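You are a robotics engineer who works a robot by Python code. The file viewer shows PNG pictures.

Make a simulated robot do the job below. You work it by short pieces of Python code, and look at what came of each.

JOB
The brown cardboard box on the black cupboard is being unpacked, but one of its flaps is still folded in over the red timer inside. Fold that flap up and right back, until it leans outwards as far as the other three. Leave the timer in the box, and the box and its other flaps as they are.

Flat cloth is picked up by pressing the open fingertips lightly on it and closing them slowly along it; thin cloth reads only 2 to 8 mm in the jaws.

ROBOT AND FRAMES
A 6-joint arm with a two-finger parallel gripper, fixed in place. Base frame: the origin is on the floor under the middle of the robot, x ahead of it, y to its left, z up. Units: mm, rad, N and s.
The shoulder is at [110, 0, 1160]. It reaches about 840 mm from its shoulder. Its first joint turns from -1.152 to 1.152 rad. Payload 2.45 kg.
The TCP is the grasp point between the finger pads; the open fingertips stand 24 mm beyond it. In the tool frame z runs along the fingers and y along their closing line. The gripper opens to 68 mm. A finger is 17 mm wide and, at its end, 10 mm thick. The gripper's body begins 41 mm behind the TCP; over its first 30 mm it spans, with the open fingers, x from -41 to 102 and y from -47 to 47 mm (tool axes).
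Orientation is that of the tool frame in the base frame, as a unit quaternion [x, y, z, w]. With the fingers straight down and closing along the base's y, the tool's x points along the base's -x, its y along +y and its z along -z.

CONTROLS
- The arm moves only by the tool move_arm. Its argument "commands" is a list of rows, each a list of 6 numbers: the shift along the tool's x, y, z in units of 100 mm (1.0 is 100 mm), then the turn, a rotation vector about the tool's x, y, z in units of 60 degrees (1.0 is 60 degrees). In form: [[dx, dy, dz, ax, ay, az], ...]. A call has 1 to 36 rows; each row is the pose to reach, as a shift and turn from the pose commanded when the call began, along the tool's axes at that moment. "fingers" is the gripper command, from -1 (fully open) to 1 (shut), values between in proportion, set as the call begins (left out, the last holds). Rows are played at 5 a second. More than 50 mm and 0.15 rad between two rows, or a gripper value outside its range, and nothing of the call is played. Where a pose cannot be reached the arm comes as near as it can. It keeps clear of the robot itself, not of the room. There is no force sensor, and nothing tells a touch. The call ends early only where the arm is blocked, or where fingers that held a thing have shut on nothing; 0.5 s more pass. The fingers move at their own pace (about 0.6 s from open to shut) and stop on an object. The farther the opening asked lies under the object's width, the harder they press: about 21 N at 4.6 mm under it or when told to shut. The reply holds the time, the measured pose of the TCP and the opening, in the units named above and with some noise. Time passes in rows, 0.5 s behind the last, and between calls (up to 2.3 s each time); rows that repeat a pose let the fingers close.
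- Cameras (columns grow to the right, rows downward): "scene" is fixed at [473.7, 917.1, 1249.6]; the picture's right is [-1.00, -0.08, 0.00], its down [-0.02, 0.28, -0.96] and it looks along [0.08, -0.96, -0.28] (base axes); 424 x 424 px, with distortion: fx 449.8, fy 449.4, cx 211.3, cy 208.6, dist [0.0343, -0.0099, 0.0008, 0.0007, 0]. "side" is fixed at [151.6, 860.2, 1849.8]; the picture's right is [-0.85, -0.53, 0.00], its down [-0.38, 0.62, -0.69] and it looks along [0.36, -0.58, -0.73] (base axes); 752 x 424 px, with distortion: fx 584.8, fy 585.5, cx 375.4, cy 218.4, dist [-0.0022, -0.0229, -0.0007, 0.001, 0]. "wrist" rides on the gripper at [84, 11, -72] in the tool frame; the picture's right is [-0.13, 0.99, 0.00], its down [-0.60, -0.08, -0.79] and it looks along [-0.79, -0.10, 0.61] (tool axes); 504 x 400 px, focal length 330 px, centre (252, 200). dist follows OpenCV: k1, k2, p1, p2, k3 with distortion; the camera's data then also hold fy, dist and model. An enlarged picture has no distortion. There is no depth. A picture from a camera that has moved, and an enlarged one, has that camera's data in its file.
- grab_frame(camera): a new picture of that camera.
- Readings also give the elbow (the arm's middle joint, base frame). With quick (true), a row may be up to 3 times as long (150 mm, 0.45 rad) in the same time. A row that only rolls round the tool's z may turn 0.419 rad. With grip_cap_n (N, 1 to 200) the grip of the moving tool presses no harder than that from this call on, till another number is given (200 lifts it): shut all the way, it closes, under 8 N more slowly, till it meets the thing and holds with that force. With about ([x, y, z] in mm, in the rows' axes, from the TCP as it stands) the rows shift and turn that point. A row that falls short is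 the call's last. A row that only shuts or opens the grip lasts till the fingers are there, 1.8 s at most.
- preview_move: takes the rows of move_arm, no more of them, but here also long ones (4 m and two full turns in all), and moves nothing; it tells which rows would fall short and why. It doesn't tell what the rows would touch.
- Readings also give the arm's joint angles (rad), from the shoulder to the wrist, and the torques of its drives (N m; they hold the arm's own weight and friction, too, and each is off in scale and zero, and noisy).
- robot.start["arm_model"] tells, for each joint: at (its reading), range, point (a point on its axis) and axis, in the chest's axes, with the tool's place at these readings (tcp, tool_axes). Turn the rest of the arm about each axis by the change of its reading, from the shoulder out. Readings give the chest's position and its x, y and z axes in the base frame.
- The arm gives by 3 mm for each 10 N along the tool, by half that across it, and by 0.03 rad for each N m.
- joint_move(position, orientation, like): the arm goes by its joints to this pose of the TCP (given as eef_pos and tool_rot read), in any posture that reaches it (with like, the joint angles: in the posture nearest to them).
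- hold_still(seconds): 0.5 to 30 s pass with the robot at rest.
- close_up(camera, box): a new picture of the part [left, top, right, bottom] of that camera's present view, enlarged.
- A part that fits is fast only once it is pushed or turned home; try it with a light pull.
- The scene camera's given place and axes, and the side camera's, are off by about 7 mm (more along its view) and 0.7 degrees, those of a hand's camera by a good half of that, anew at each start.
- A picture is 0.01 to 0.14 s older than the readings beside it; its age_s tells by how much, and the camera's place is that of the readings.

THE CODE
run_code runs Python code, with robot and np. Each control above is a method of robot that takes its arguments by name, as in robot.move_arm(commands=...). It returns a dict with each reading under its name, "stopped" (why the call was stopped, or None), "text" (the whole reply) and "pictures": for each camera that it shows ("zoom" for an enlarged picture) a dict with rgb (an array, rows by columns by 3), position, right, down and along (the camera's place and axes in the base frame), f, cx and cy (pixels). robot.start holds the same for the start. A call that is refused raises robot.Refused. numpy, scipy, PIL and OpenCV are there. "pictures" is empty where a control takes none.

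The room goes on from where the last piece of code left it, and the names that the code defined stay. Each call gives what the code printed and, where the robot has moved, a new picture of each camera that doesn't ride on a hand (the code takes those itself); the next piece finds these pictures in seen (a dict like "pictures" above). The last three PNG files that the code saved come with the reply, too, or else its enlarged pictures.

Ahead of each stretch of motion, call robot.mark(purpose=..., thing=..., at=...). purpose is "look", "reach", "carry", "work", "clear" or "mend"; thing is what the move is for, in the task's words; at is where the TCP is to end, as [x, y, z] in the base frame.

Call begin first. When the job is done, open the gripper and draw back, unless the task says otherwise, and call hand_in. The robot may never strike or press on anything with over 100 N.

Request:
begin()

```text
The code runs in /workdir/runs/start0.
time_s: 0.0
eef_pos: [501.4, -34.8, 1202.8]
tool_rot: [0.001, 1.0, -0.001, 0.0]
grip_width: 67.8
joint angles: [0.089, 0.103, 0.0, 1.822, 0.0, 1.216, -0.089]
joint torques: [0.28, -6.61, -0.12, -5.7, 0.05, 0.07, 0.01]
elbow: [169.0, -5.1, 1470.0]
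chest position: [109.9, -0.2, 1159.8]
chest axes: [[1.0, 0.0004, 0.0], [-0.0004, 1.0, 0.0], [0.0, 0.0, 1.0]]
at 0 s; pictures: scene, side
```

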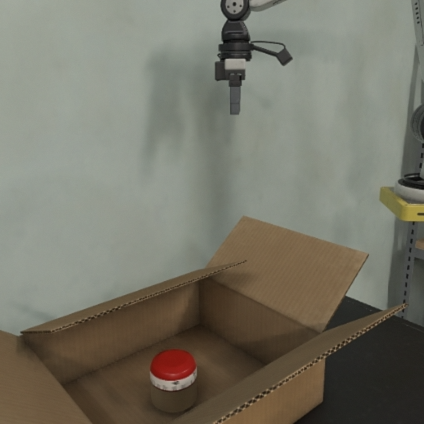

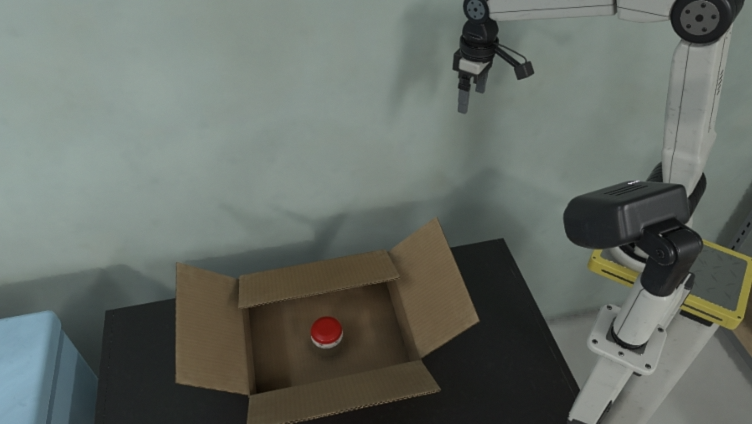

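```python
print(robot.start.keys())
print(robot.start['arm_model'])
for k,v in robot.start['pictures'].items():
    print(k,{a:(b if a!='rgb' else b.shape) for a,b in v.items()})
from PIL import Image
w=robot.grab_frame(camera='wrist')
print(w['text'])
Image.fromarray(w['pictures']['wrist']['rgb']).resize((1008,800)).save('w.png')
a=robot.close_up(camera='side',box=[150,190,510,424])
b=robot.close_up(camera='scene',box=[0,190,424,424])
print(a['text'],b['text'])
for r in (a,b):
  for k,v in r['pictures'].items():
    print(k,{a:(b if a!='rgb' else b.shape) for a,b in v.items()})
Image.fromarray(a['pictures']['zoom']['rgb']).save('a.png')
Image.fromarray(b['pictures']['zoom']['rgb']).save('b.png')
```

```text
dict_keys(['stopped', 'text', 'time_s', 'eef_pos', 'tool_rot', 'grip_width', 'joint angles', 'joint torques', 'elbow', 'chest position', 'chest axes', 'pictures', 'arm_model'])
{'at': [0.08849, 0.10297, 0.0, 1.82143, -0.00052, 1.21667, -0.08849], 'range': [[-1.11701, 1.11701], [-0.31416, 2.70526], [0.0, 0.0], [0.03491, 2.56563], [-2.86234, 2.86234], [-2.00713, 2.00713], [-3.00197, 3.00197]], 'point': [[0.0, 0.0, -118.0], [0.0, 0.0, 0.0], [9.7, -0.9, 94.5], [60.8, -5.4, 312.2], [173.3, -15.4, 301.0], [391.4, -34.8, 220.2], [391.5, -34.8, 154.2]], 'axis': [[0.0, 0.0, -1.0], [0.0884, 0.9961, 0.0], [0.0, 0.0, 0.0], [0.0884, 0.9961, 0.0], [0.9344, -0.083, -0.3463], [0.0883, 0.9961, -0.0005], [0.0004, -0.0005, -1.0]], 'slides': [False, False, False, False, False, False, False], 'tcp': [391.5, -34.8, 43.2], 'tool_axes': [[-1.0, -0.0002, -0.0004], [-0.0002, 1.0, -0.0005], [0.0004, -0.0005, -1.0]]}
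scene {'position': array([ 473.7,  917.1, 1249.6]), 'right': array([-0.9964, -0.0848,  0.    ]), 'down': array([-0.0235,  0.2762, -0.9608]), 'along': array([ 0.0815, -0.9573, -0.2772]), 'f': 449.8, 'cx': 211.3, 'cy': 208.6, 'fy': 449.4, 'dist': array([ 0.0343, -0.0099,  0.0008,  0.0007,  0.    ]), 'model': 'radial', 'age_s': 0.026, 'rgb': (424, 424, 3)}
wrist {'position': array([ 416.5,  -22.9, 1275.4]), 'right': array([ 0.1287,  0.9917, -0.001 ]), 'down': array([ 0.6041, -0.0777,  0.7931]), 'along': array([ 0.7864, -0.1027, -0.6091]), 'f': 329.7, 'cx': 252.0, 'cy': 200.0, 'age_s': 0.027, 'rgb': (400, 504, 3)}
side {'position': array([ 151.6,  860.2, 1849.8]), 'right': array([-0.8494, -0.5277,  0.    ]), 'down': array([-0.3838,  0.6177, -0.6864]), 'along': array([ 0.3622, -0.583 , -0.7272]), 'f': 584.8, 'cx': 375.4, 'cy': 218.4, 'fy': 585.5, 'dist': array([-0.0022, -0.0229, -0.0007,  0.001 ,  0.    ]), 'model': 'radial', 'age_s': 0.044, 'rgb': (424, 752, 3)}
taken
1.79 times; it has an f, cx and cy of its own 1.01 times; it has an f, cx and cy of its own
zoom {'position': array([ 151.6,  860.2, 1849.8]), 'right': array([-0.8494, -0.5277,  0.    ]), 'down': array([-0.3838,  0.6177, -0.6864]), 'along': array([ 0.3622, -0.583 , -0.7272]), 'f': 1048.8, 'cx': 458.2, 'cy': 50.7, 'age_s': 0.044, 'rgb': (421, 752, 3)}
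zoom {'position': array([ 473.7,  917.1, 1249.6]), 'right': array([-0.9964, -0.0848,  0.    ]), 'down': array([-0.0235,  0.2762, -0.9608]), 'along': array([ 0.0815, -0.9573, -0.2772]), 'f': 452.9, 'cx': 211.4, 'cy': 208.0, 'age_s': 0.026, 'rgb': (424, 424, 3)}
at 0 s; pictures: w.png, a.png, b.png
```

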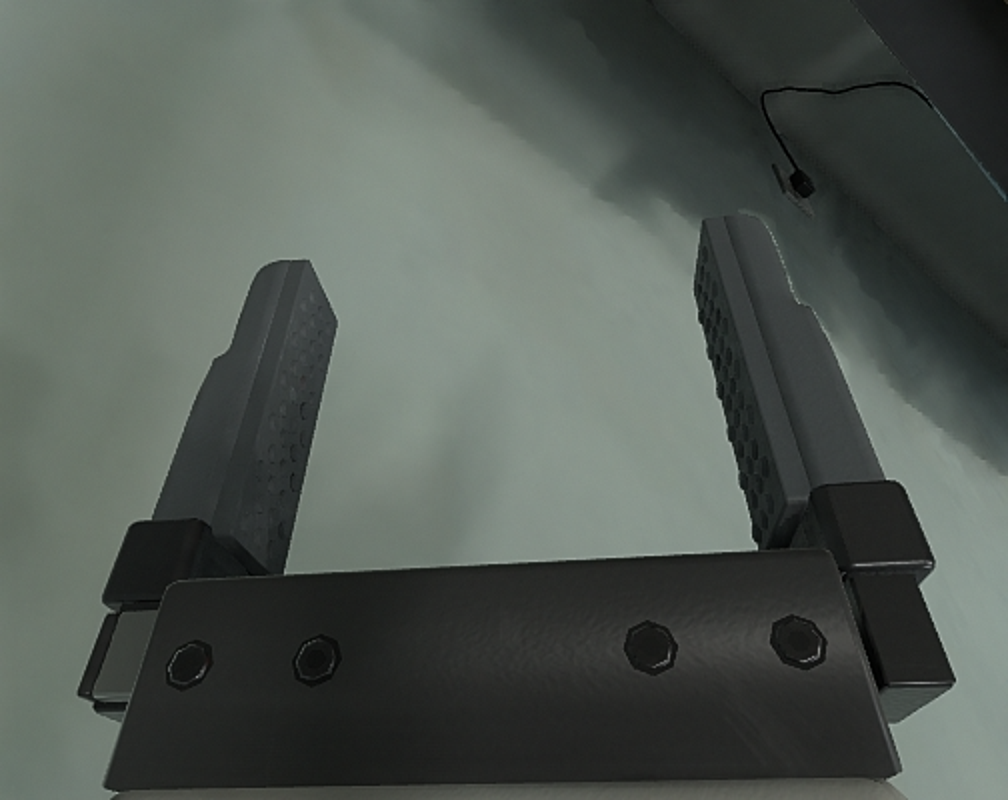

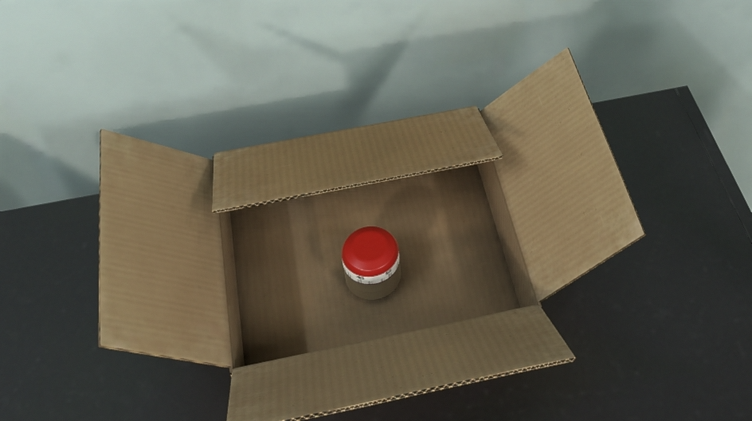

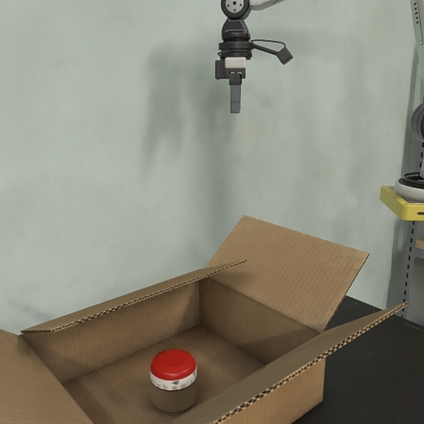

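```python
import cv2
Z={}
def zoom(name,cam,box):
    r=robot.close_up(camera=cam,box=box); p=r['pictures']['zoom']; Z[name]=p
    return p
def save(p,fn,s=1):
    im=Image.fromarray(p['rgb']); im=im.resize((int(im.width*s),int(im.height*s)),Image.LANCZOS); im.save(fn)
save(zoom('s1','scene',[170,200,290,320]),'a.png',2)
save(zoom('s2','scene',[300,240,420,360]),'b.png',2)
save(zoom('s3','scene',[0,300,120,420]),'c.png',2)
```

```text
at 0 s; pictures: a.png, b.png, c.png
```

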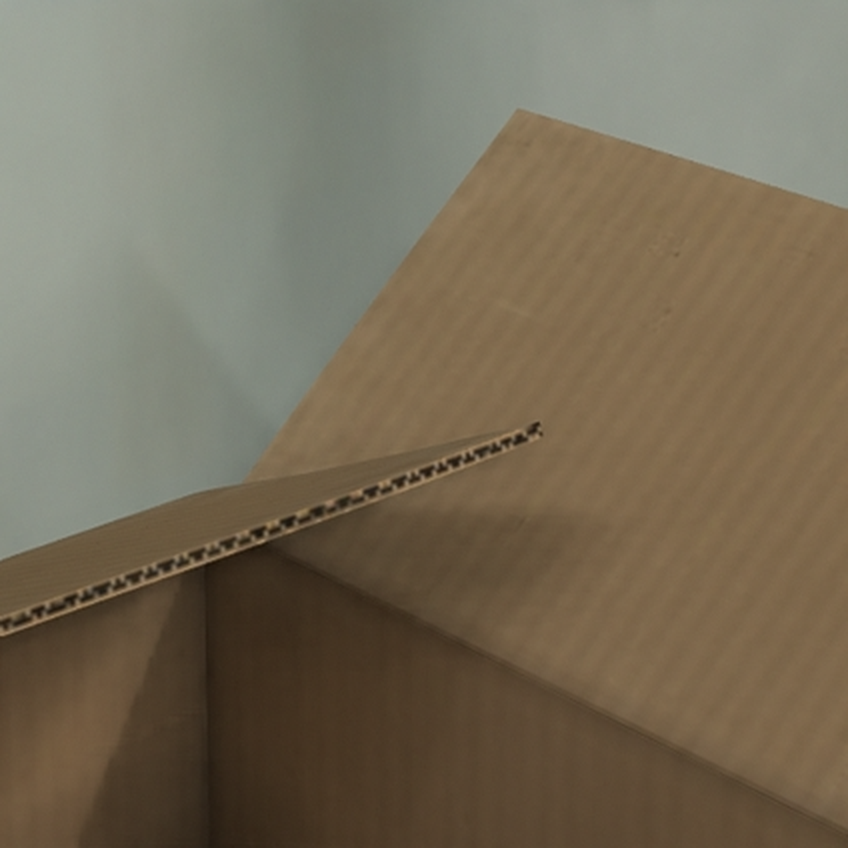

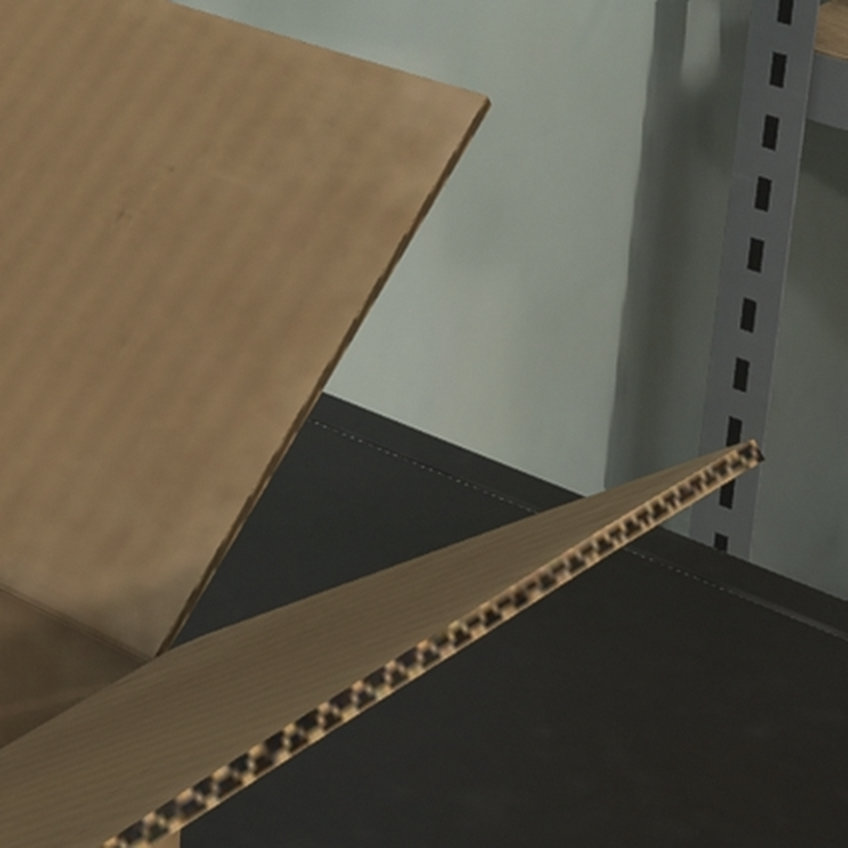

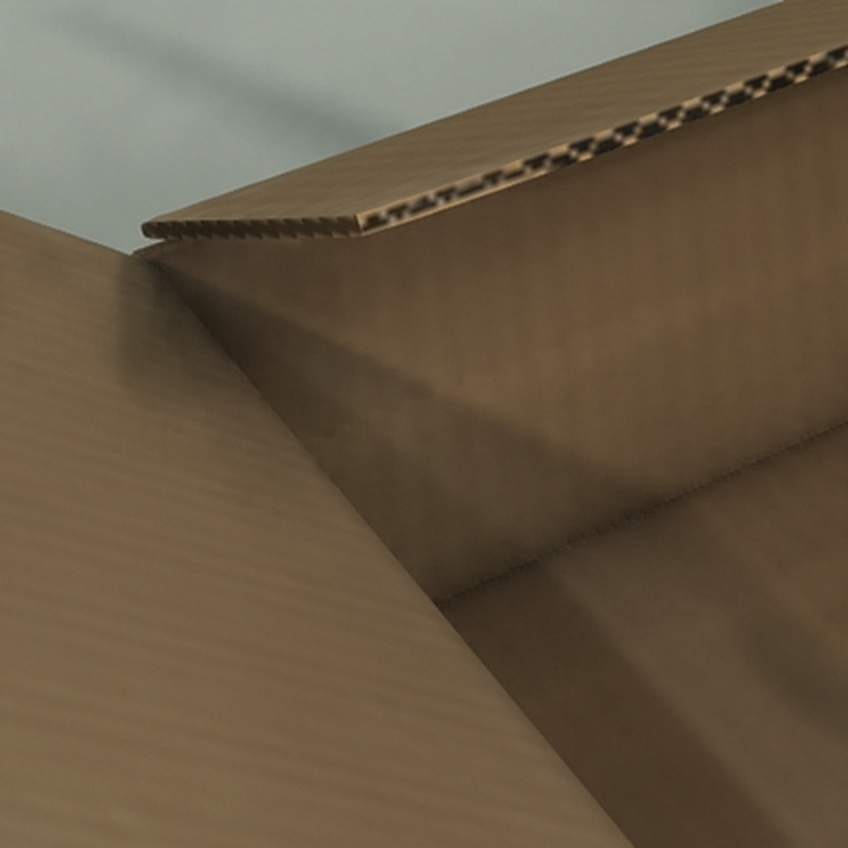

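```python
save(zoom('d1','side',[340,205,500,295]),'a.png',1.5)
save(zoom('d2','side',[350,310,510,400]),'b.png',1.5)
save(zoom('d3','side',[160,240,320,330]),'c.png',1.5)
```

```text
at 0 s; pictures: a.png, b.png, c.png
```

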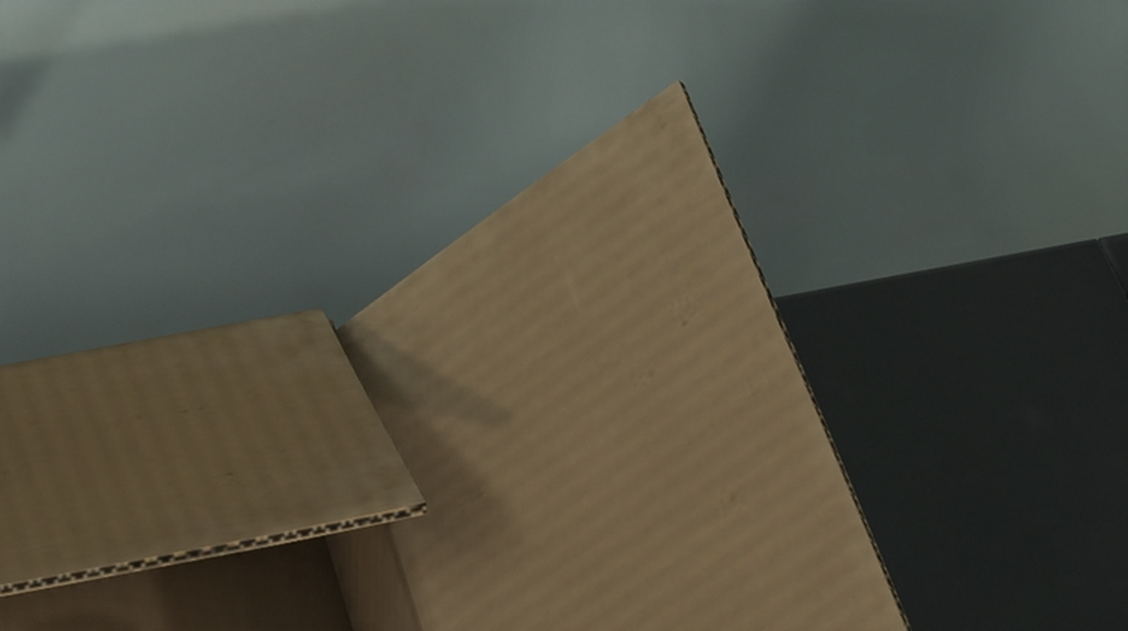

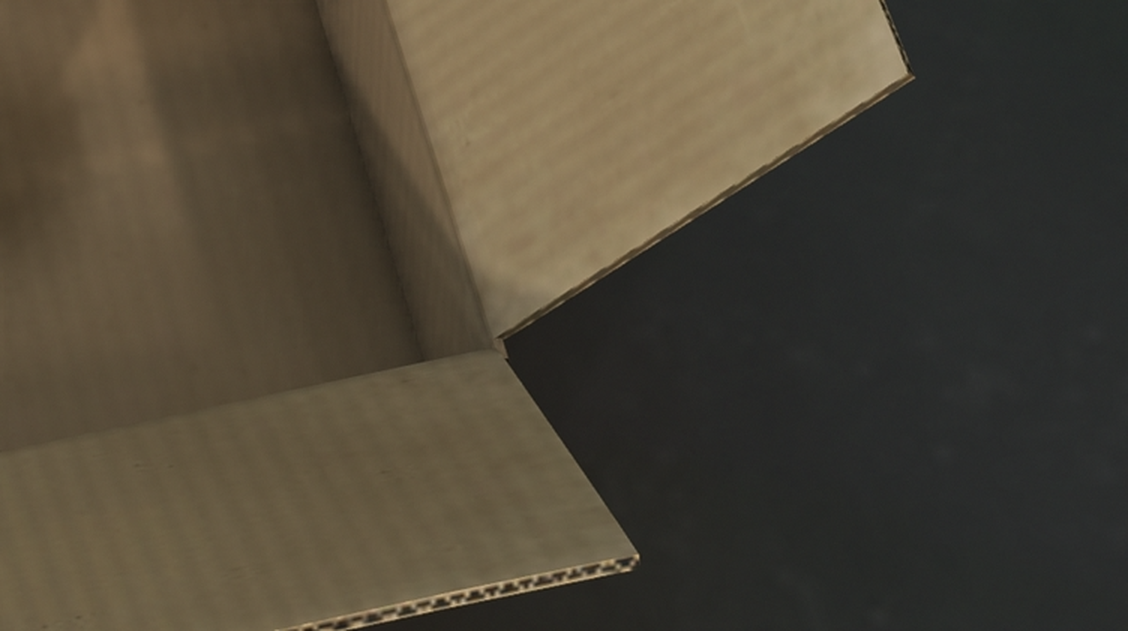

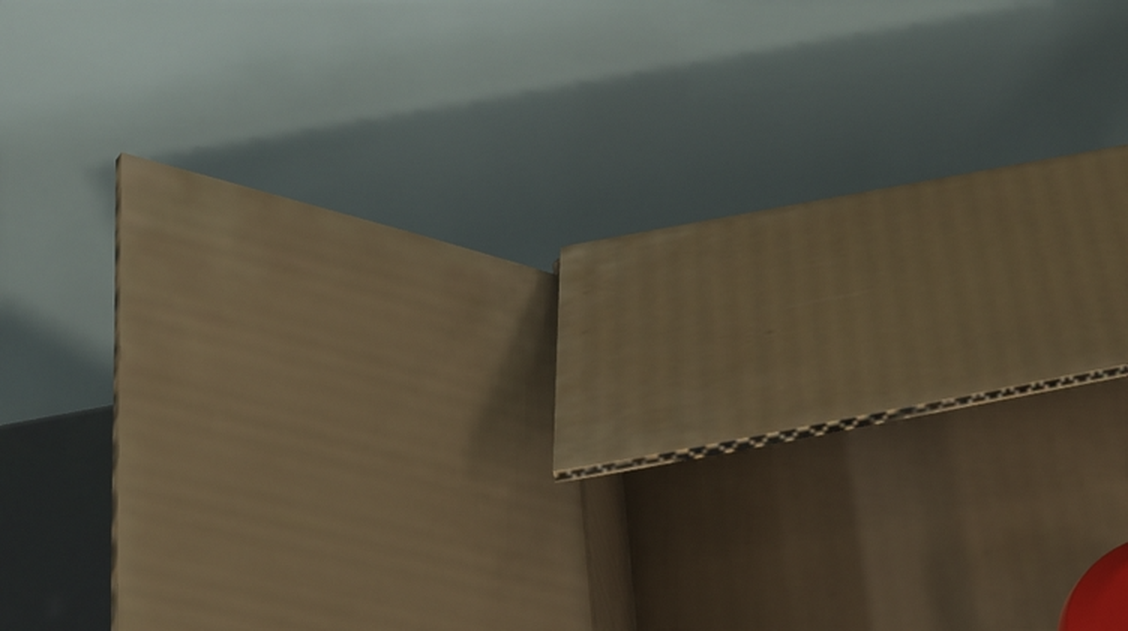

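```python
np.set_printoptions(precision=3,suppress=True)
def ray(p,u,v,s=1):
    u=(u+.5)/s-.5; v=(v+.5)/s-.5
    if 'dist' in p:
        K=np.array([[p['f'],0,p['cx']],[0,p['fy'],p['cy']],[0,0,1]])
        x,y=cv2.undistortPoints(np.array([[[u,v]]],float),K,p['dist'])[0,0]
    else: x=(u-p['cx'])/p['f']; y=(v-p['cy'])/p['f']
    d=p['along']+x*p['right']+y*p['down']
    return np.array(p['position']),d/np.linalg.norm(d)
def tri(*rs):
    A=sum(np.eye(3)-np.outer(d,d) for o,d in rs); b=sum((np.eye(3)-np.outer(d,d))@o for o,d in rs)
    P=np.linalg.solve(A,b)
    return P,[round(float(np.linalg.norm(np.cross(P-o,d))),1) for o,d in rs]
def proj(p,P):
    d=np.array(P)-p['position']; z=d@p['along']
    return np.array([p['cx']+p['f']*(d@p['right'])/z,p['cy']+p['f']*(d@p['down'])/z])
obs={
'T_tipR':(('s1',541,423),('d1',425,503)),
'T_hinR':(('s1',200,492),('d1',322,309)),
'T_tipL':(('s3',358,214),('d3',554,472)),
'T_hinL':(('s3',146,223),('d3',561,248)),
'R_tipfar':(('s1',518,108),('d1',680,81)),
'R_tipnear':(('s2',487,96),('d2',909,72)),
'R_hinnear':(('s2',156,655),('d2',497,340)),
'N_tipR':(('s2',755,440),('d2',638,555)),
}
P={}
for k,(a,b) in obs.items():
    P[k],e=tri(ray(Z[a[0]],a[1],a[2],2),ray(Z[b[0]],b[1],b[2],1.5)); print(k,P[k],e)
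save(zoom('sg','scene',[195,50,275,130]),'a.png',2)
save(zoom('dg','side',[410,50,552,130]),'b.png',1.5)
save(zoom('d4','side',[160,334,320,424]),'c.png',1.5)
for n,s in (('sg',2),('dg',1.5)):
    for dy in (39,-39):
        print(n,dy,proj(Z[n],[501.4,-34.8+dy,1202.8-24])*s)
```

```text
T_tipR [471.401 261.523 976.168] [3.4, 3.4]
T_hinR [556.473 174.765 917.83 ] [4.5, 4.5]
T_tipL [691.043 473.122 969.061] [6.0, 6.0]
T_hinL [776.701 387.309 911.159] [6.5, 6.5]
R_tipfar [ 478.174  108.836 1001.7  ] [5.0, 5.0]
R_tipnear [ 297.527  291.399 1005.623] [1.9, 1.9]
R_hinnear [368.272 360.238 914.694] [1.8, 1.8]
N_tipR [ 293.377  440.755 1007.2  ] [0.5, 0.5]
sg 39 [438.338 695.804]
sg -39 [450.444 665.604]
dg 39 [371.523 487.941]
dg -39 [510.333 328.948]
at 0 s; pictures: a.png, b.png, c.png
```

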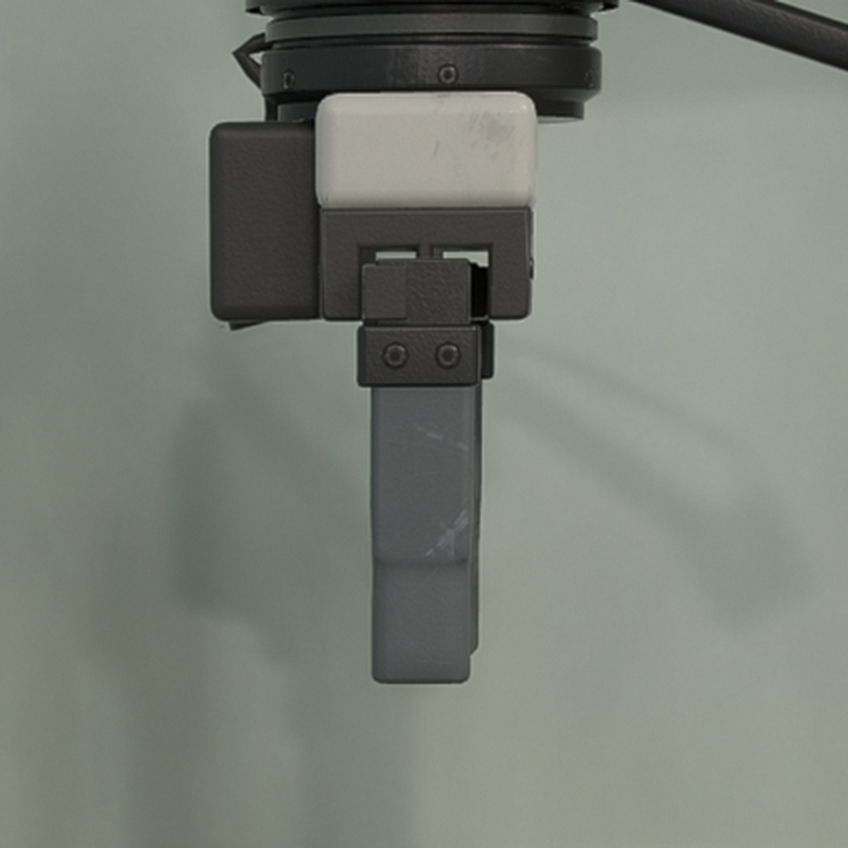

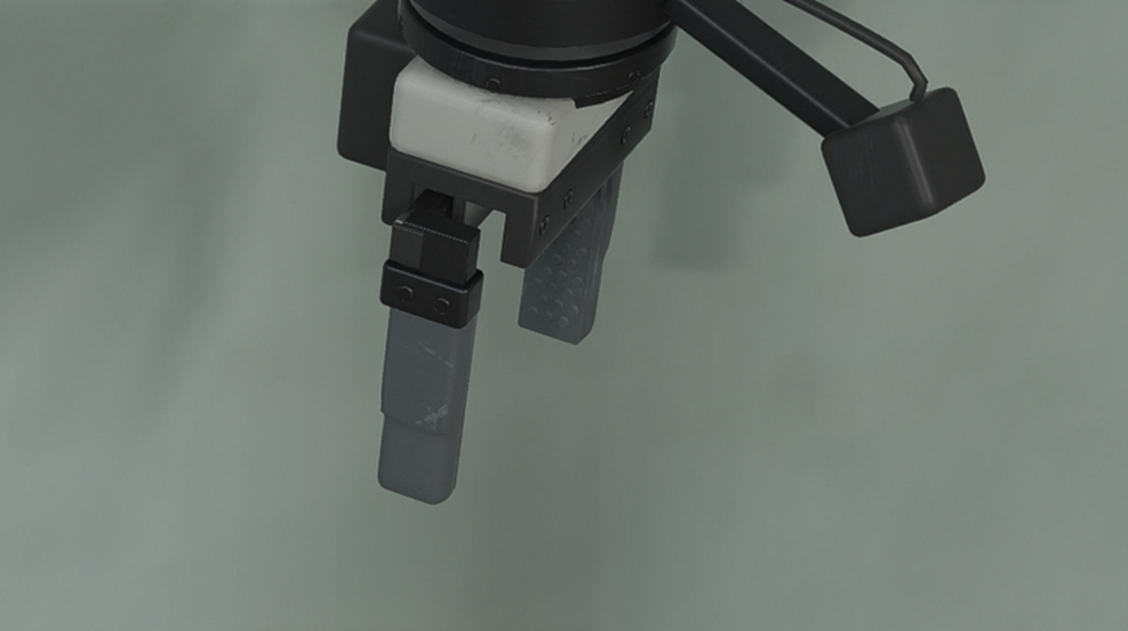

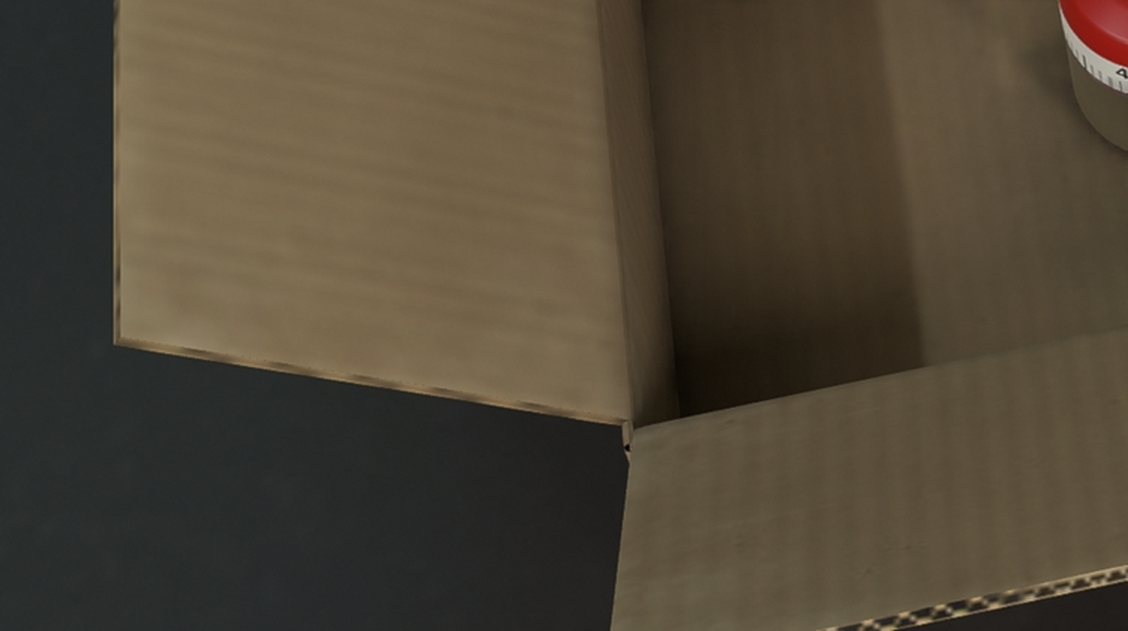

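```python
from scipy.optimize import least_squares
from scipy.spatial.transform import Rotation as Rot
def camof(n): return 0 if Z[n]['position'][0]>400 and Z[n]['position'][1]>800 else 1
def corr(p,c):
    R=Rot.from_rotvec(c[3:6]); q=dict(p); q['position']=p['position']+c[:3]
    for k in ('right','down','along'): q[k]=R.apply(p[k])
    return q
def pr(n,Pt,c,s): return (proj(corr(Z[n],c),Pt)+.5)*s-.5
def model(b):
    cx,cy,z,yaw,L,W,F,aT,aR,aN,aL=b
    u=np.array([np.cos(yaw),np.sin(yaw),0]); n=np.array([-np.sin(yaw),np.cos(yaw),0]); up=np.array([0,0,1.]); C=np.array([cx,cy,z])
    # angles: lean outward from vertical
    M={}
    def fl(out,half,a,r,side,face):
        d=np.sin(a)*out+np.cos(a)*up; nn=np.cos(a)*out-np.sin(a)*up
        return C+out*half+d*r+side+nn*face
    g=3
    M['T_tipR']=fl(-n,W/2,aT,F,-u*(L/2-g),2);M['T_hinR']=fl(-n,W/2,aT,0,-u*(L/2-g),2)
    M['T_tipL']=fl(-n,W/2,aT,F,u*(L/2-g),2);M['T_hinL']=fl(-n,W/2,aT,0,u*(L/2-g),2)
    M['R_tipfar']=fl(-u,L/2,aR,F,-n*(W/2-g)-4*up,-2);M['R_tipnear']=fl(-u,L/2,aR,F,n*(W/2-g)-4*up,-2);M['R_hinnear']=fl(-u,L/2,aR,0,n*(W/2-g)-4*up,-2)
    M['L_tipfar']=fl(u,L/2,aL,F,-n*(W/2-g)-4*up,-2);M['L_tipnear']=fl(u,L/2,aL,F,n*(W/2-g)-4*up,-2);M['L_hinnear']=fl(u,L/2,aL,0,n*(W/2-g)-4*up,-2)
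    M['N_tipR']=fl(n,W/2,aN,F,-u*(L/2-g),-2);M['N_hinR']=fl(n,W/2,aN,0,-u*(L/2-g),-2);M['N_hinL']=fl(n,W/2,aN,0,u*(L/2-g),-2)
    return M
O=[(k,)+a for k,v in obs.items() for a in v]+[('L_tipfar','d3',121,153),('L_tipnear','d4',120,339),('L_hinnear','d4',627,421),('N_hinR','d2',499,348),('N_hinL','d4',633,430)]
KN=[([501.4,-34.8+41,1178.8],'sg',421,683),([501.4,-34.8-36,1178.8],'sg',432,655),([501.4,-34.8+42,1178.8],'dg',411,496),([501.4,-34.8-34,1178.8],'dg',548,335)]
def res(x):
    cs=[x[:6],x[6:12]]; M=model(x[12:]); r=[]
    for k,n,u,v in O:
        c=camof(n); r+=list((pr(n,M[k],cs[c],[2,1.5][c])-[u,v])/5)
    for Pt,n,u,v in KN:
        c=camof(n); r+=list((pr(n,Pt,cs[c],[2,1.5][c])-[u,v])/5)
    for c in cs: r+=list(c[:3]/6)+list(c[3:]/0.009)
    return np.array(r)
x0=np.r_[np.zeros(12),570,375,915,0.77,310,265,135,-1.1,.8,.8,.8]
s=least_squares(res,x0,x_scale='jac'); X=s.x; print(X[:6],X[6:12],X[12:],np.degrees(X[[15,19,20,21,22]])); print(s.fun)
print(np.sqrt(np.diag(np.linalg.inv(s.jac.T@s.jac))))
for k,v in model(X[12:]).items(): print(k,v)
S=robot.start['pictures']; sc=corr(S['scene'],X[:6]); sd=corr(S['side'],X[6:12])
print('timer top',tri(ray(sc,173,361),ray(sd,326,327)))
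def onz(r,z): o,d=r; return o+d*(z-o[2])/d[2]
for z in (800,810,820,830): print(z,onz(ray(sc,323,402),z),onz(ray(sc,200,324),z),onz(ray(sd,503,238),z),onz(ray(sd,106,311),z))
```

```text
[ 0.286 -6.292 -4.744 -0.002 -0.008 -0.004] [-1.139  3.894  1.597  0.004 -0.008  0.005] [570.645 390.996 925.854   0.786 306.018 260.229 131.276  -1.128   0.873
   0.905   0.871] [ 45.048 -64.651  50.017  51.829  49.927]
[ 0.608 -0.636  0.56   0.651 -0.032  0.441  0.022  0.618  0.417 -0.461
 -0.284  0.59  -0.41   0.346 -0.099  0.763 -0.955 -0.563 -0.707 -1.015
  1.164  0.33   0.816  1.217  0.767 -0.404  0.151  0.116 -1.447  0.733
  0.134  0.12   0.068 -1.062 -0.287  0.86   0.32   0.591 -1.02  -1.637
  0.098 -1.745 -0.083  0.11   0.07   0.014  0.22  -0.567 -0.131  0.509
  0.048 -1.049 -0.791 -0.188 -0.935 -0.493 -0.19   0.649  0.266  0.398
 -0.892  0.546]
[3.927 3.888 2.787 0.003 0.003 0.004 4.379 4.626 4.334 0.003 0.004 0.004
 2.033 2.291 2.152 0.005 1.642 1.469 0.898 0.006 0.01  0.007 0.012]
T_tipR [473.391 276.12  983.866]
T_hinR [557.35  192.302 927.662]
T_tipL [685.357 488.443 983.866]
T_hinL [769.316 404.625 927.662]
R_tipfar [ 482.342  122.626 1007.739]
R_tipnear [ 302.424  302.242 1007.739]
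R_hinnear [373.491 373.429 923.387]
L_tipfar [ 838.771  479.655 1007.895]
L_tipnear [ 658.852  659.27  1007.895]
L_hinnear [587.879 588.177 923.385]
N_tipR [ 300.416  448.804 1008.558]
N_hinR [373.455 375.889 927.426]
N_hinL [585.421 588.212 927.426]
timer top (array([571.976, 388.158, 881.067]), [1.2, 1.2])
800 [362.799 353.347 800.   ] [560.208 154.321 800.   ] [393.191 -79.003 800.   ] [1037.899  567.497  800.   ]
810 [365.298 365.878 810.   ] [558.27  171.326 810.   ] [390.882 -70.033 810.   ] [1029.459  570.318  810.   ]
820 [367.798 378.409 820.   ] [556.332 188.332 820.   ] [388.574 -61.063 820.   ] [1021.018  573.139  820.   ]
830 [370.297 390.941 830.   ] [554.394 205.337 830.   ] [386.265 -52.093 830.   ] [1012.578  575.96   830.   ]
at 0 s; pictures: none, as the robot has not moved
```

```python
B=X[12:]; yaw=B[3]; U=np.array([np.cos(yaw),np.sin(yaw),0]); N=np.array([-np.sin(yaw),np.cos(yaw),0]); OUT=-N; UP=np.array([0,0,1.])
H=B[:3]+OUT*B[5]/2; F=B[6]; print('hinge',H)
def loc(Pt): d=np.array(Pt)-H; return np.array([d@OUT,d@UP,d@U])
wp=w['pictures']['wrist']
print('floor/wall line',[loc(onz(ray(wp,u,v,2),0)) for u,v in ((655,10),(750,110),(1000,360))],[loc(onz(ray(sd,u,v),0)) for u,v in ((548,321),(590,310))])
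def ori(phi):
    phi=np.radians(phi); z=np.sin(phi)*OUT-np.cos(phi)*UP; x=-U; return Rot.from_matrix(np.c_[x,np.cross(z,x),z])
def tip_pose(o,h,phi,s=0):
    R=ori(phi); return H+OUT*o+UP*h+U*s-R.apply([0,0,24]),R
def arc(th):
    r=np.interp(th,[-20,70],[111,105]); phi=np.interp(th,[-65,75],[48,5]); t=np.radians(th)
    return tip_pose(r*np.sin(t),r*np.cos(t),phi)
cmd=(np.array(robot.start['eef_pos']),Rot.from_quat(robot.start['tool_rot']))
def rows(poses):
    p0,R0=cmd
    return [list(map(float,np.r_[R0.inv().apply(p-p0)/100,(R0.inv()*R).as_rotvec()/np.radians(60)])) for p,R in poses]
ps=[tip_pose(-150,90,45),tip_pose(-135,40,48)]+[arc(t) for t in range(-80,101,20)]
print(robot.preview_move(commands=rows(ps))['text'])
for p,R in ps: print(p,loc(p))
save(zoom('x','side',[480,220,752,424]),'a.png',1.5)
```

```text
hinge [662.727 299.069 925.854]
floor/wall line [array([ 294.679, -925.854,  122.599]), array([ 305.431, -925.854,  415.215]), array([ 327.084, -925.854, 1642.869])] [array([ 287.503, -925.854, -846.006]), array([  296.614,  -925.854, -1020.798])]
every row is in reach
[ 544.562  417.035 1032.825] [-166.971  106.971   -0.   ]
[554.565 407.049 981.913] [-152.835   56.059    0.   ]
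[572.744 388.901 961.188] [-127.149   35.334    0.   ]
[582.384 379.277 997.886] [-113.528   72.031   -0.   ]
[ 601.243  360.45  1029.183] [-86.879 103.329   0.   ]
[ 626.318  335.416 1050.015] [-51.447 124.161  -0.   ]
[ 654.744  307.038 1056.705] [-11.281 130.85   -0.   ]
[ 682.616  279.213 1049.923] [ 28.103 124.069   0.   ]
[ 706.792  255.078 1030.92 ] [ 62.264 105.066  -0.   ]
[ 724.655  237.245 1002.351] [87.505 76.497  0.   ]
[734.427 227.49  967.996] [101.313  42.142  -0.   ]
[734.427 227.49  931.53 ] [101.313   5.676  -0.   ]
at 0 s; pictures: scene, side, a.png
```

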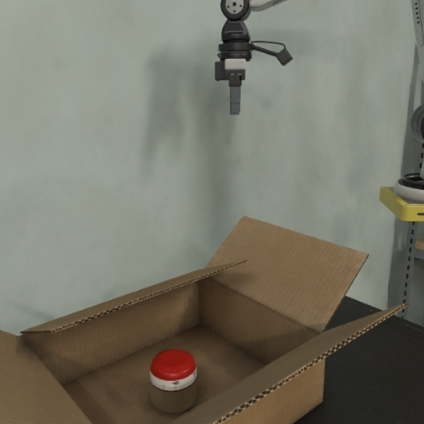

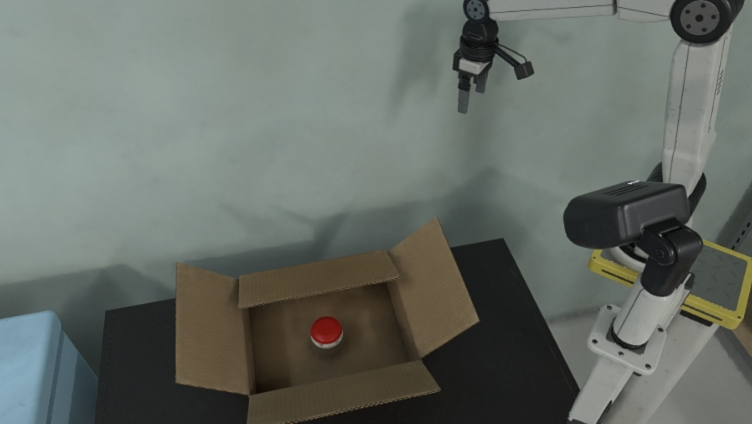

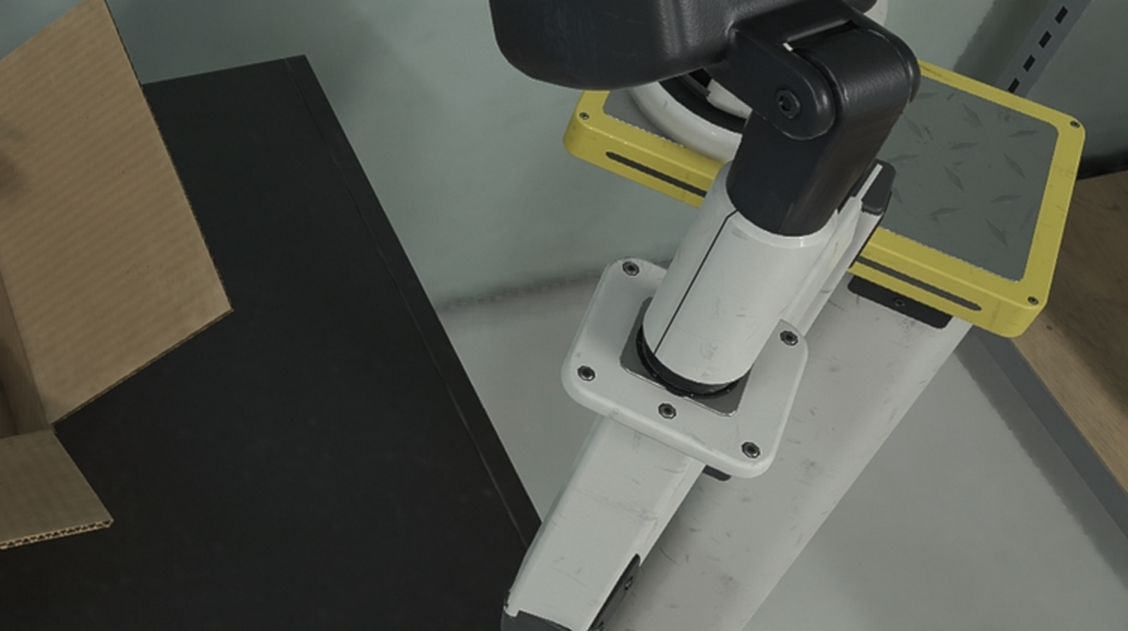

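```python
from scipy.spatial.transform import Slerp
def go(poses,**k):
    global cmd
    r=robot.move_arm(commands=rows(poses),**k); cmd=poses[-1]
    print(r['text']); print('stopped',r['stopped'],'err',np.array(r['eef_pos'])-cmd[0],np.degrees((Rot.from_quat(r['tool_rot'])*cmd[1].inv()).as_rotvec()))
    return r
def bez(C,t):
    C=[np.array(c,float) for c in C]
    while len(C)>1: C=[a*(1-t)+b*t for a,b in zip(C,C[1:])]
    return C[0]
def steps(ps):
    q=[cmd]+ps
    return np.array([np.linalg.norm(b[0]-a[0]) for a,b in zip(q,q[1:])]),np.array([(a[1].inv()*b[1]).magnitude() for a,b in zip(q,q[1:])])
def W3(o,h,s=0): return H+OUT*o+UP*h+U*s
pe,Re=tip_pose(-149,52,48)
sl=Slerp([0,1],Rot.concatenate([cmd[1],Re]))
ts=np.linspace(0,1,19)[1:]; ts=0.4*ts+0.6*(3*ts**2-2*ts**3)
ps=[(bez([cmd[0],W3(0,270,-200),W3(-200,190,0),pe],t),sl(min(1,t))) for t in ts]
print(steps(ps)); print(np.array([loc(p+R.apply([0,0,24])) for p,R in ps]))
pv=robot.preview_move(commands=rows(ps))['text']; print(pv)
if 'every row' in pv:
    robot.mark(purpose='reach',thing='folded-in flap of the cardboard box',at=[float(v) for v in pe])
    r=go(ps,fingers=1)
    w=robot.grab_frame(camera='wrist'); save(w['pictures']['wrist'],'w.png',2)
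    save(zoom('e1','scene',[100,240,220,360]),'a.png',2)
    save(zoom('e2','side',[230,240,410,340]),'b.png',1.5)
    tip=np.array(r['eef_pos'])+Rot.from_quat(r['tool_rot']).apply([0,0,24])
    print(pr('e1',tip,X[:6],2),pr('e2',tip,X[6:12],1.5))
    for k,v in model(B).items(): print(k,proj(w['pictures']['wrist'],v)*2)
```

```text
(array([16.204, 22.594, 28.586, 34.004, 38.592, 42.073, 44.196, 44.791,
       43.811, 41.352, 37.674, 33.178, 28.373, 23.783, 19.798, 16.477,
       13.479, 10.243]), array([0.031, 0.042, 0.052, 0.061, 0.068, 0.073, 0.077, 0.08 , 0.082,
       0.082, 0.08 , 0.077, 0.073, 0.068, 0.061, 0.052, 0.042, 0.031]))
[[ 112.031  252.213 -337.967]
 [  98.343  250.713 -320.902]
 [  80.844  248.08  -299.492]
 [  59.855  243.96  -274.259]
 [  35.915  238.049 -245.898]
 [   9.804  230.125 -215.286]
 [ -17.482  220.08  -183.465]
 [ -44.789  207.921 -151.585]
 [ -70.896  193.789 -120.829]
 [ -94.628  177.944  -92.325]
 [-114.971  160.765  -67.045]
 [-131.183  142.735  -45.722]
 [-142.887  124.422  -28.772]
 [-150.122  106.461  -16.252]
 [-153.359   89.533   -7.857]
 [-153.459   74.345   -2.953]
 [-151.575   61.604   -0.664]
 [-149.      52.       0.   ]]
every row is in reach
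time_s: 4.0
eef_pos: [544.8, 417.3, 994.8]
tool_rot: [-0.352, 0.844, -0.373, 0.157]
grip_width: 0.0
joint angles: [-0.983, 1.155, 0.0, 0.942, -0.843, 1.351, 0.518]
joint torques: [-0.01, -14.1, -0.29, -4.81, -0.5, 0.32, 0.01]
elbow: [278.3, 252.3, 1262.2]
joints allow a turn about the tool's z of: [2.443, -3.491]
chest position: [109.9, -0.2, 1159.8]
chest axes: [[1.0, 0.0, 0.0], [0.0, 1.0, 0.0], [0.0, 0.0, 1.0]]
stopped None err [0.142 0.36  0.887] [0.279 0.084 0.292]
[559.275 432.234] [588.353 427.04 ]
T_tipR [ -750.798 -3227.037]
T_hinR [  -20.877 -1040.821]
T_tipL [487.694 532.131]
T_hinL [418.297 312.631]
R_tipfar [15758.16  24302.041]
R_tipnear [415.661 877.714]
R_hinnear [-1548.292  2367.155]
L_tipfar [356.491 510.44 ]
L_tipnear [710.003 911.557]
L_hinnear [915.784 690.826]
N_tipR [-94.802 287.733]
N_hinR [-1455.076  2216.608]
N_hinL [916.549 703.301]
at 4 s; pictures: scene, side, w.png, a.png, b.png
```

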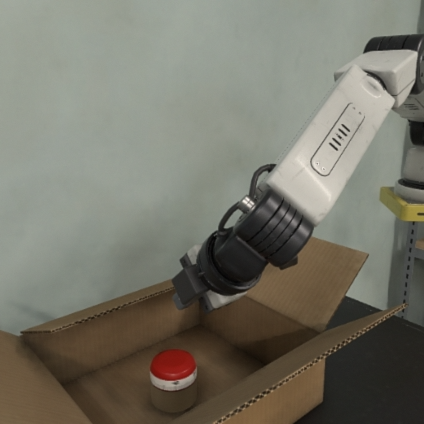

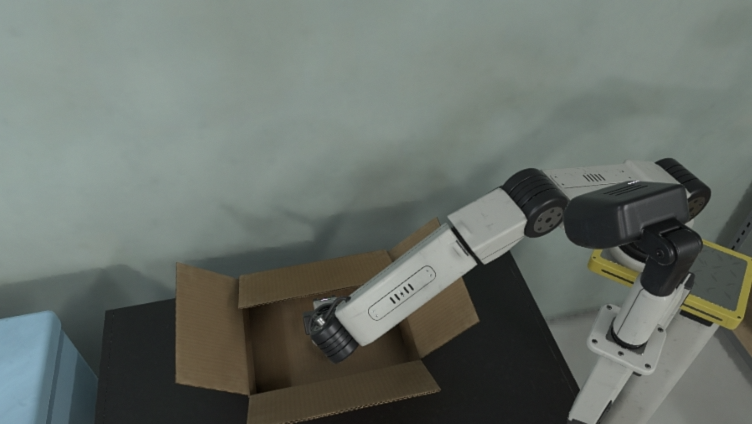

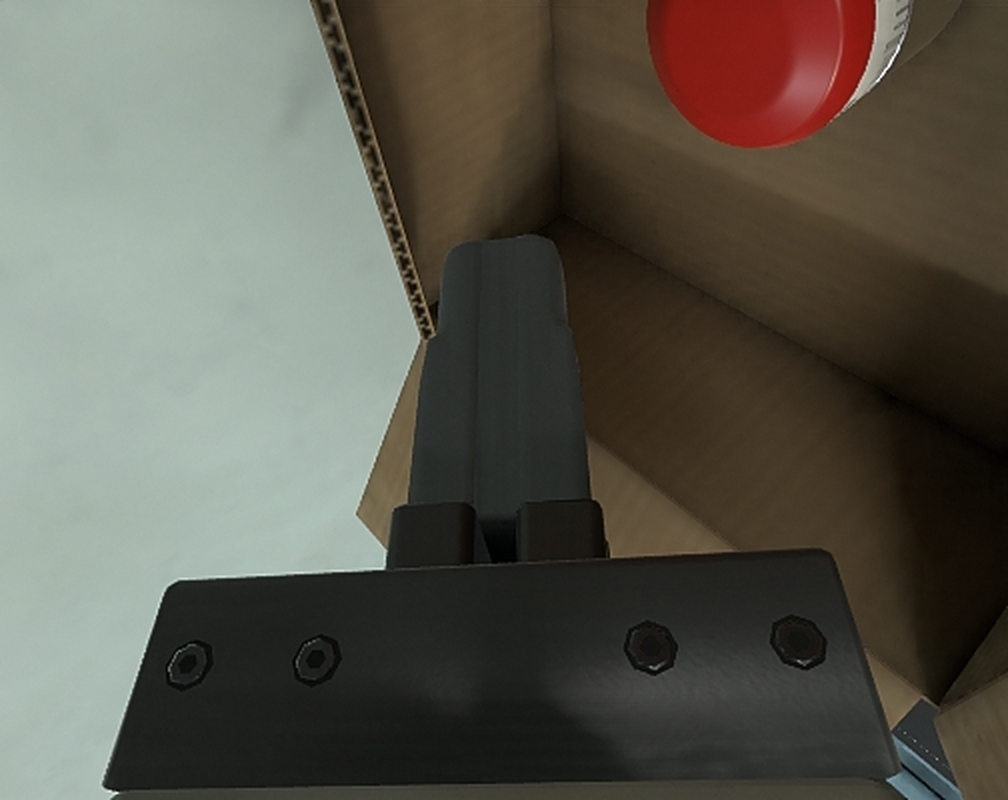

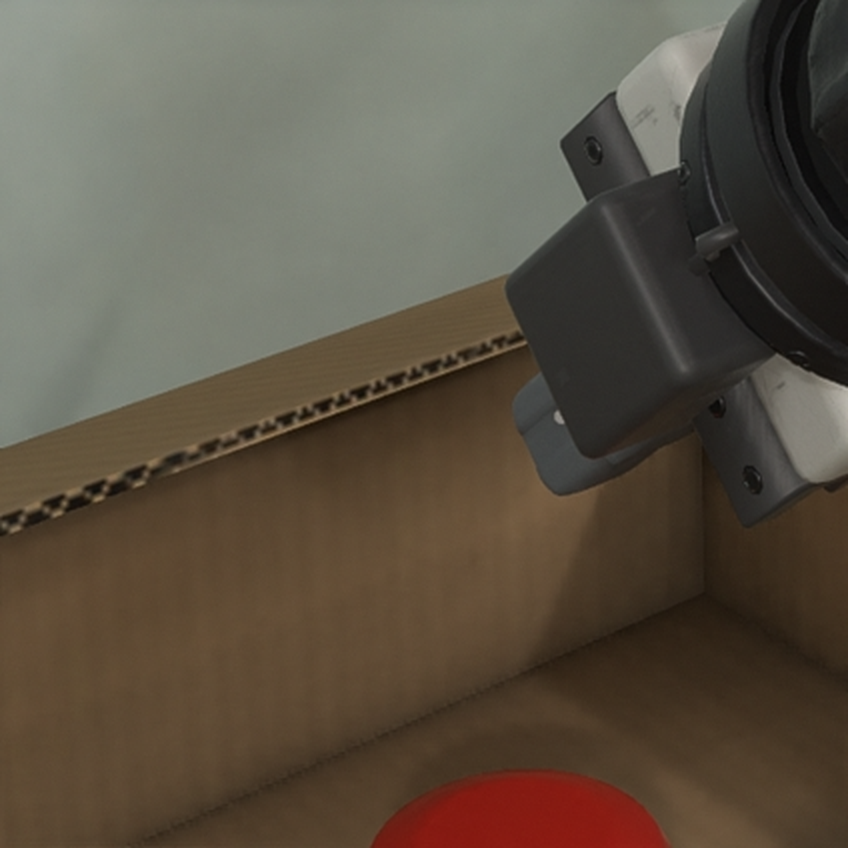

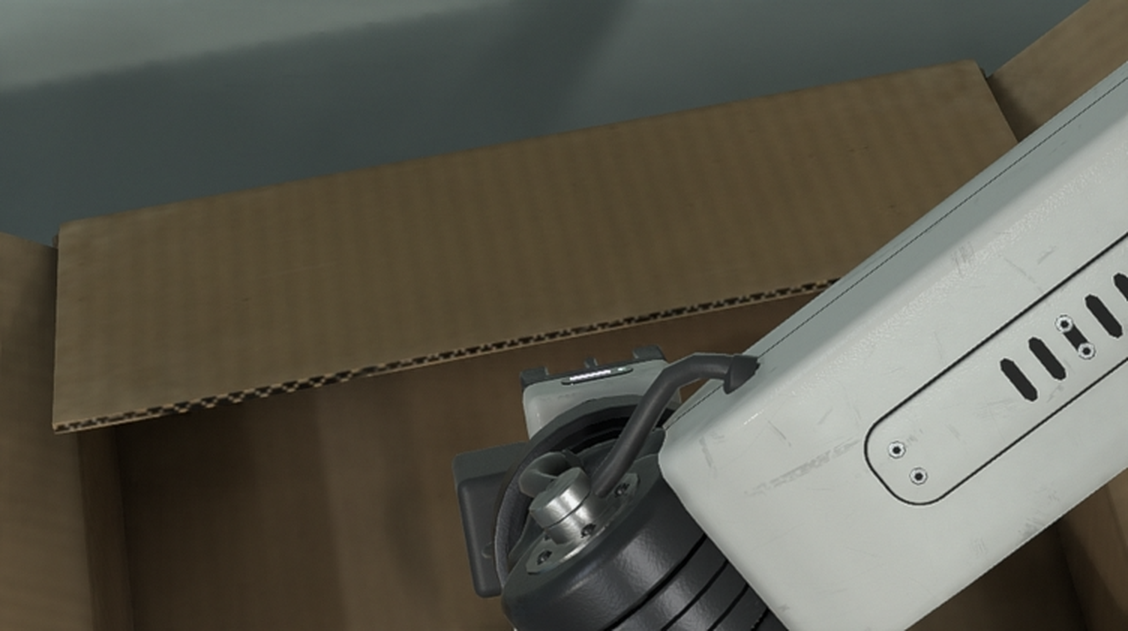

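```python
Z['w1']=w['pictures']['wrist']
ps=[tip_pose(-141,44,48),tip_pose(-128,33,48),tip_pose(-116,24,48),arc(-77)]+[arc(t) for t in [-73,-68,-62,-56,-50,-44,-38,-32,-26,-20,-14,-9,-5]]
print(steps(ps))
robot.mark(purpose='work',thing='folded-in flap of the cardboard box',at=[float(v) for v in ps[-1][0]])
r=go(ps)
def look(n):
    w=robot.grab_frame(camera='wrist'); Z['w'+n]=w['pictures']['wrist']; save(Z['w'+n],'w.png',2)
    save(zoom('e'+n,'side',[160,180,500,424]),'b.png',1.5)
def overlay(p,b,fn,s,c=None):
    q=corr(p,c) if c is not None else p
    im=cv2.resize(p['rgb'],None,fx=s,fy=s,interpolation=cv2.INTER_CUBIC)
    for k,v in model(b).items():
        if (v-q['position'])@q['along']<20: continue
        uv=(proj(q,v)+.5)*s-.5; cv2.circle(im,(int(round(uv[0])),int(round(uv[1]))),4,(0,255,255),1,cv2.LINE_AA)
    Image.fromarray(im).save(fn)
look('2'); b=B.copy(); b[7]=0
overlay(Z['w2'],b,'w.png',2); overlay(Z['e2'],b,'b.png',1.5,X[6:12])
```

```text
(array([11.314, 17.029, 15.   ,  7.905,  7.748,  9.684, 11.987, 12.372,
       12.382, 12.388, 12.39 , 12.389, 12.384, 12.374, 12.34 , 10.239,
        8.16 ]), array([0.   , 0.   , 0.   , 0.   , 0.   , 0.   , 0.016, 0.032, 0.032,
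       0.032, 0.032, 0.032, 0.032, 0.032, 0.032, 0.027, 0.021]))
time_s: 7.9
eef_pos: [646.5, 314.1, 1056.6]
tool_rot: [-0.371, 0.893, -0.236, 0.099]
grip_width: 0.0
joint angles: [-0.67, 0.97, 0.0, 0.993, -0.562, 1.171, 0.103]
joint torques: [-0.56, -13.75, -0.24, -5.16, -0.39, 0.2, 0.03]
elbow: [326.6, 172.6, 1316.0]
joints allow a turn about the tool's z of: [2.793, -2.967]
chest position: [109.9, -0.2, 1159.8]
chest axes: [[1.0, 0.0, 0.0], [0.0, 1.0, 0.0], [0.0, 0.0, 1.0]]
stopped None err [-1.06  -0.11   0.291] [ 0.015 -0.123  0.099]
at 8 s; pictures: scene, side, w.png, b.png
```

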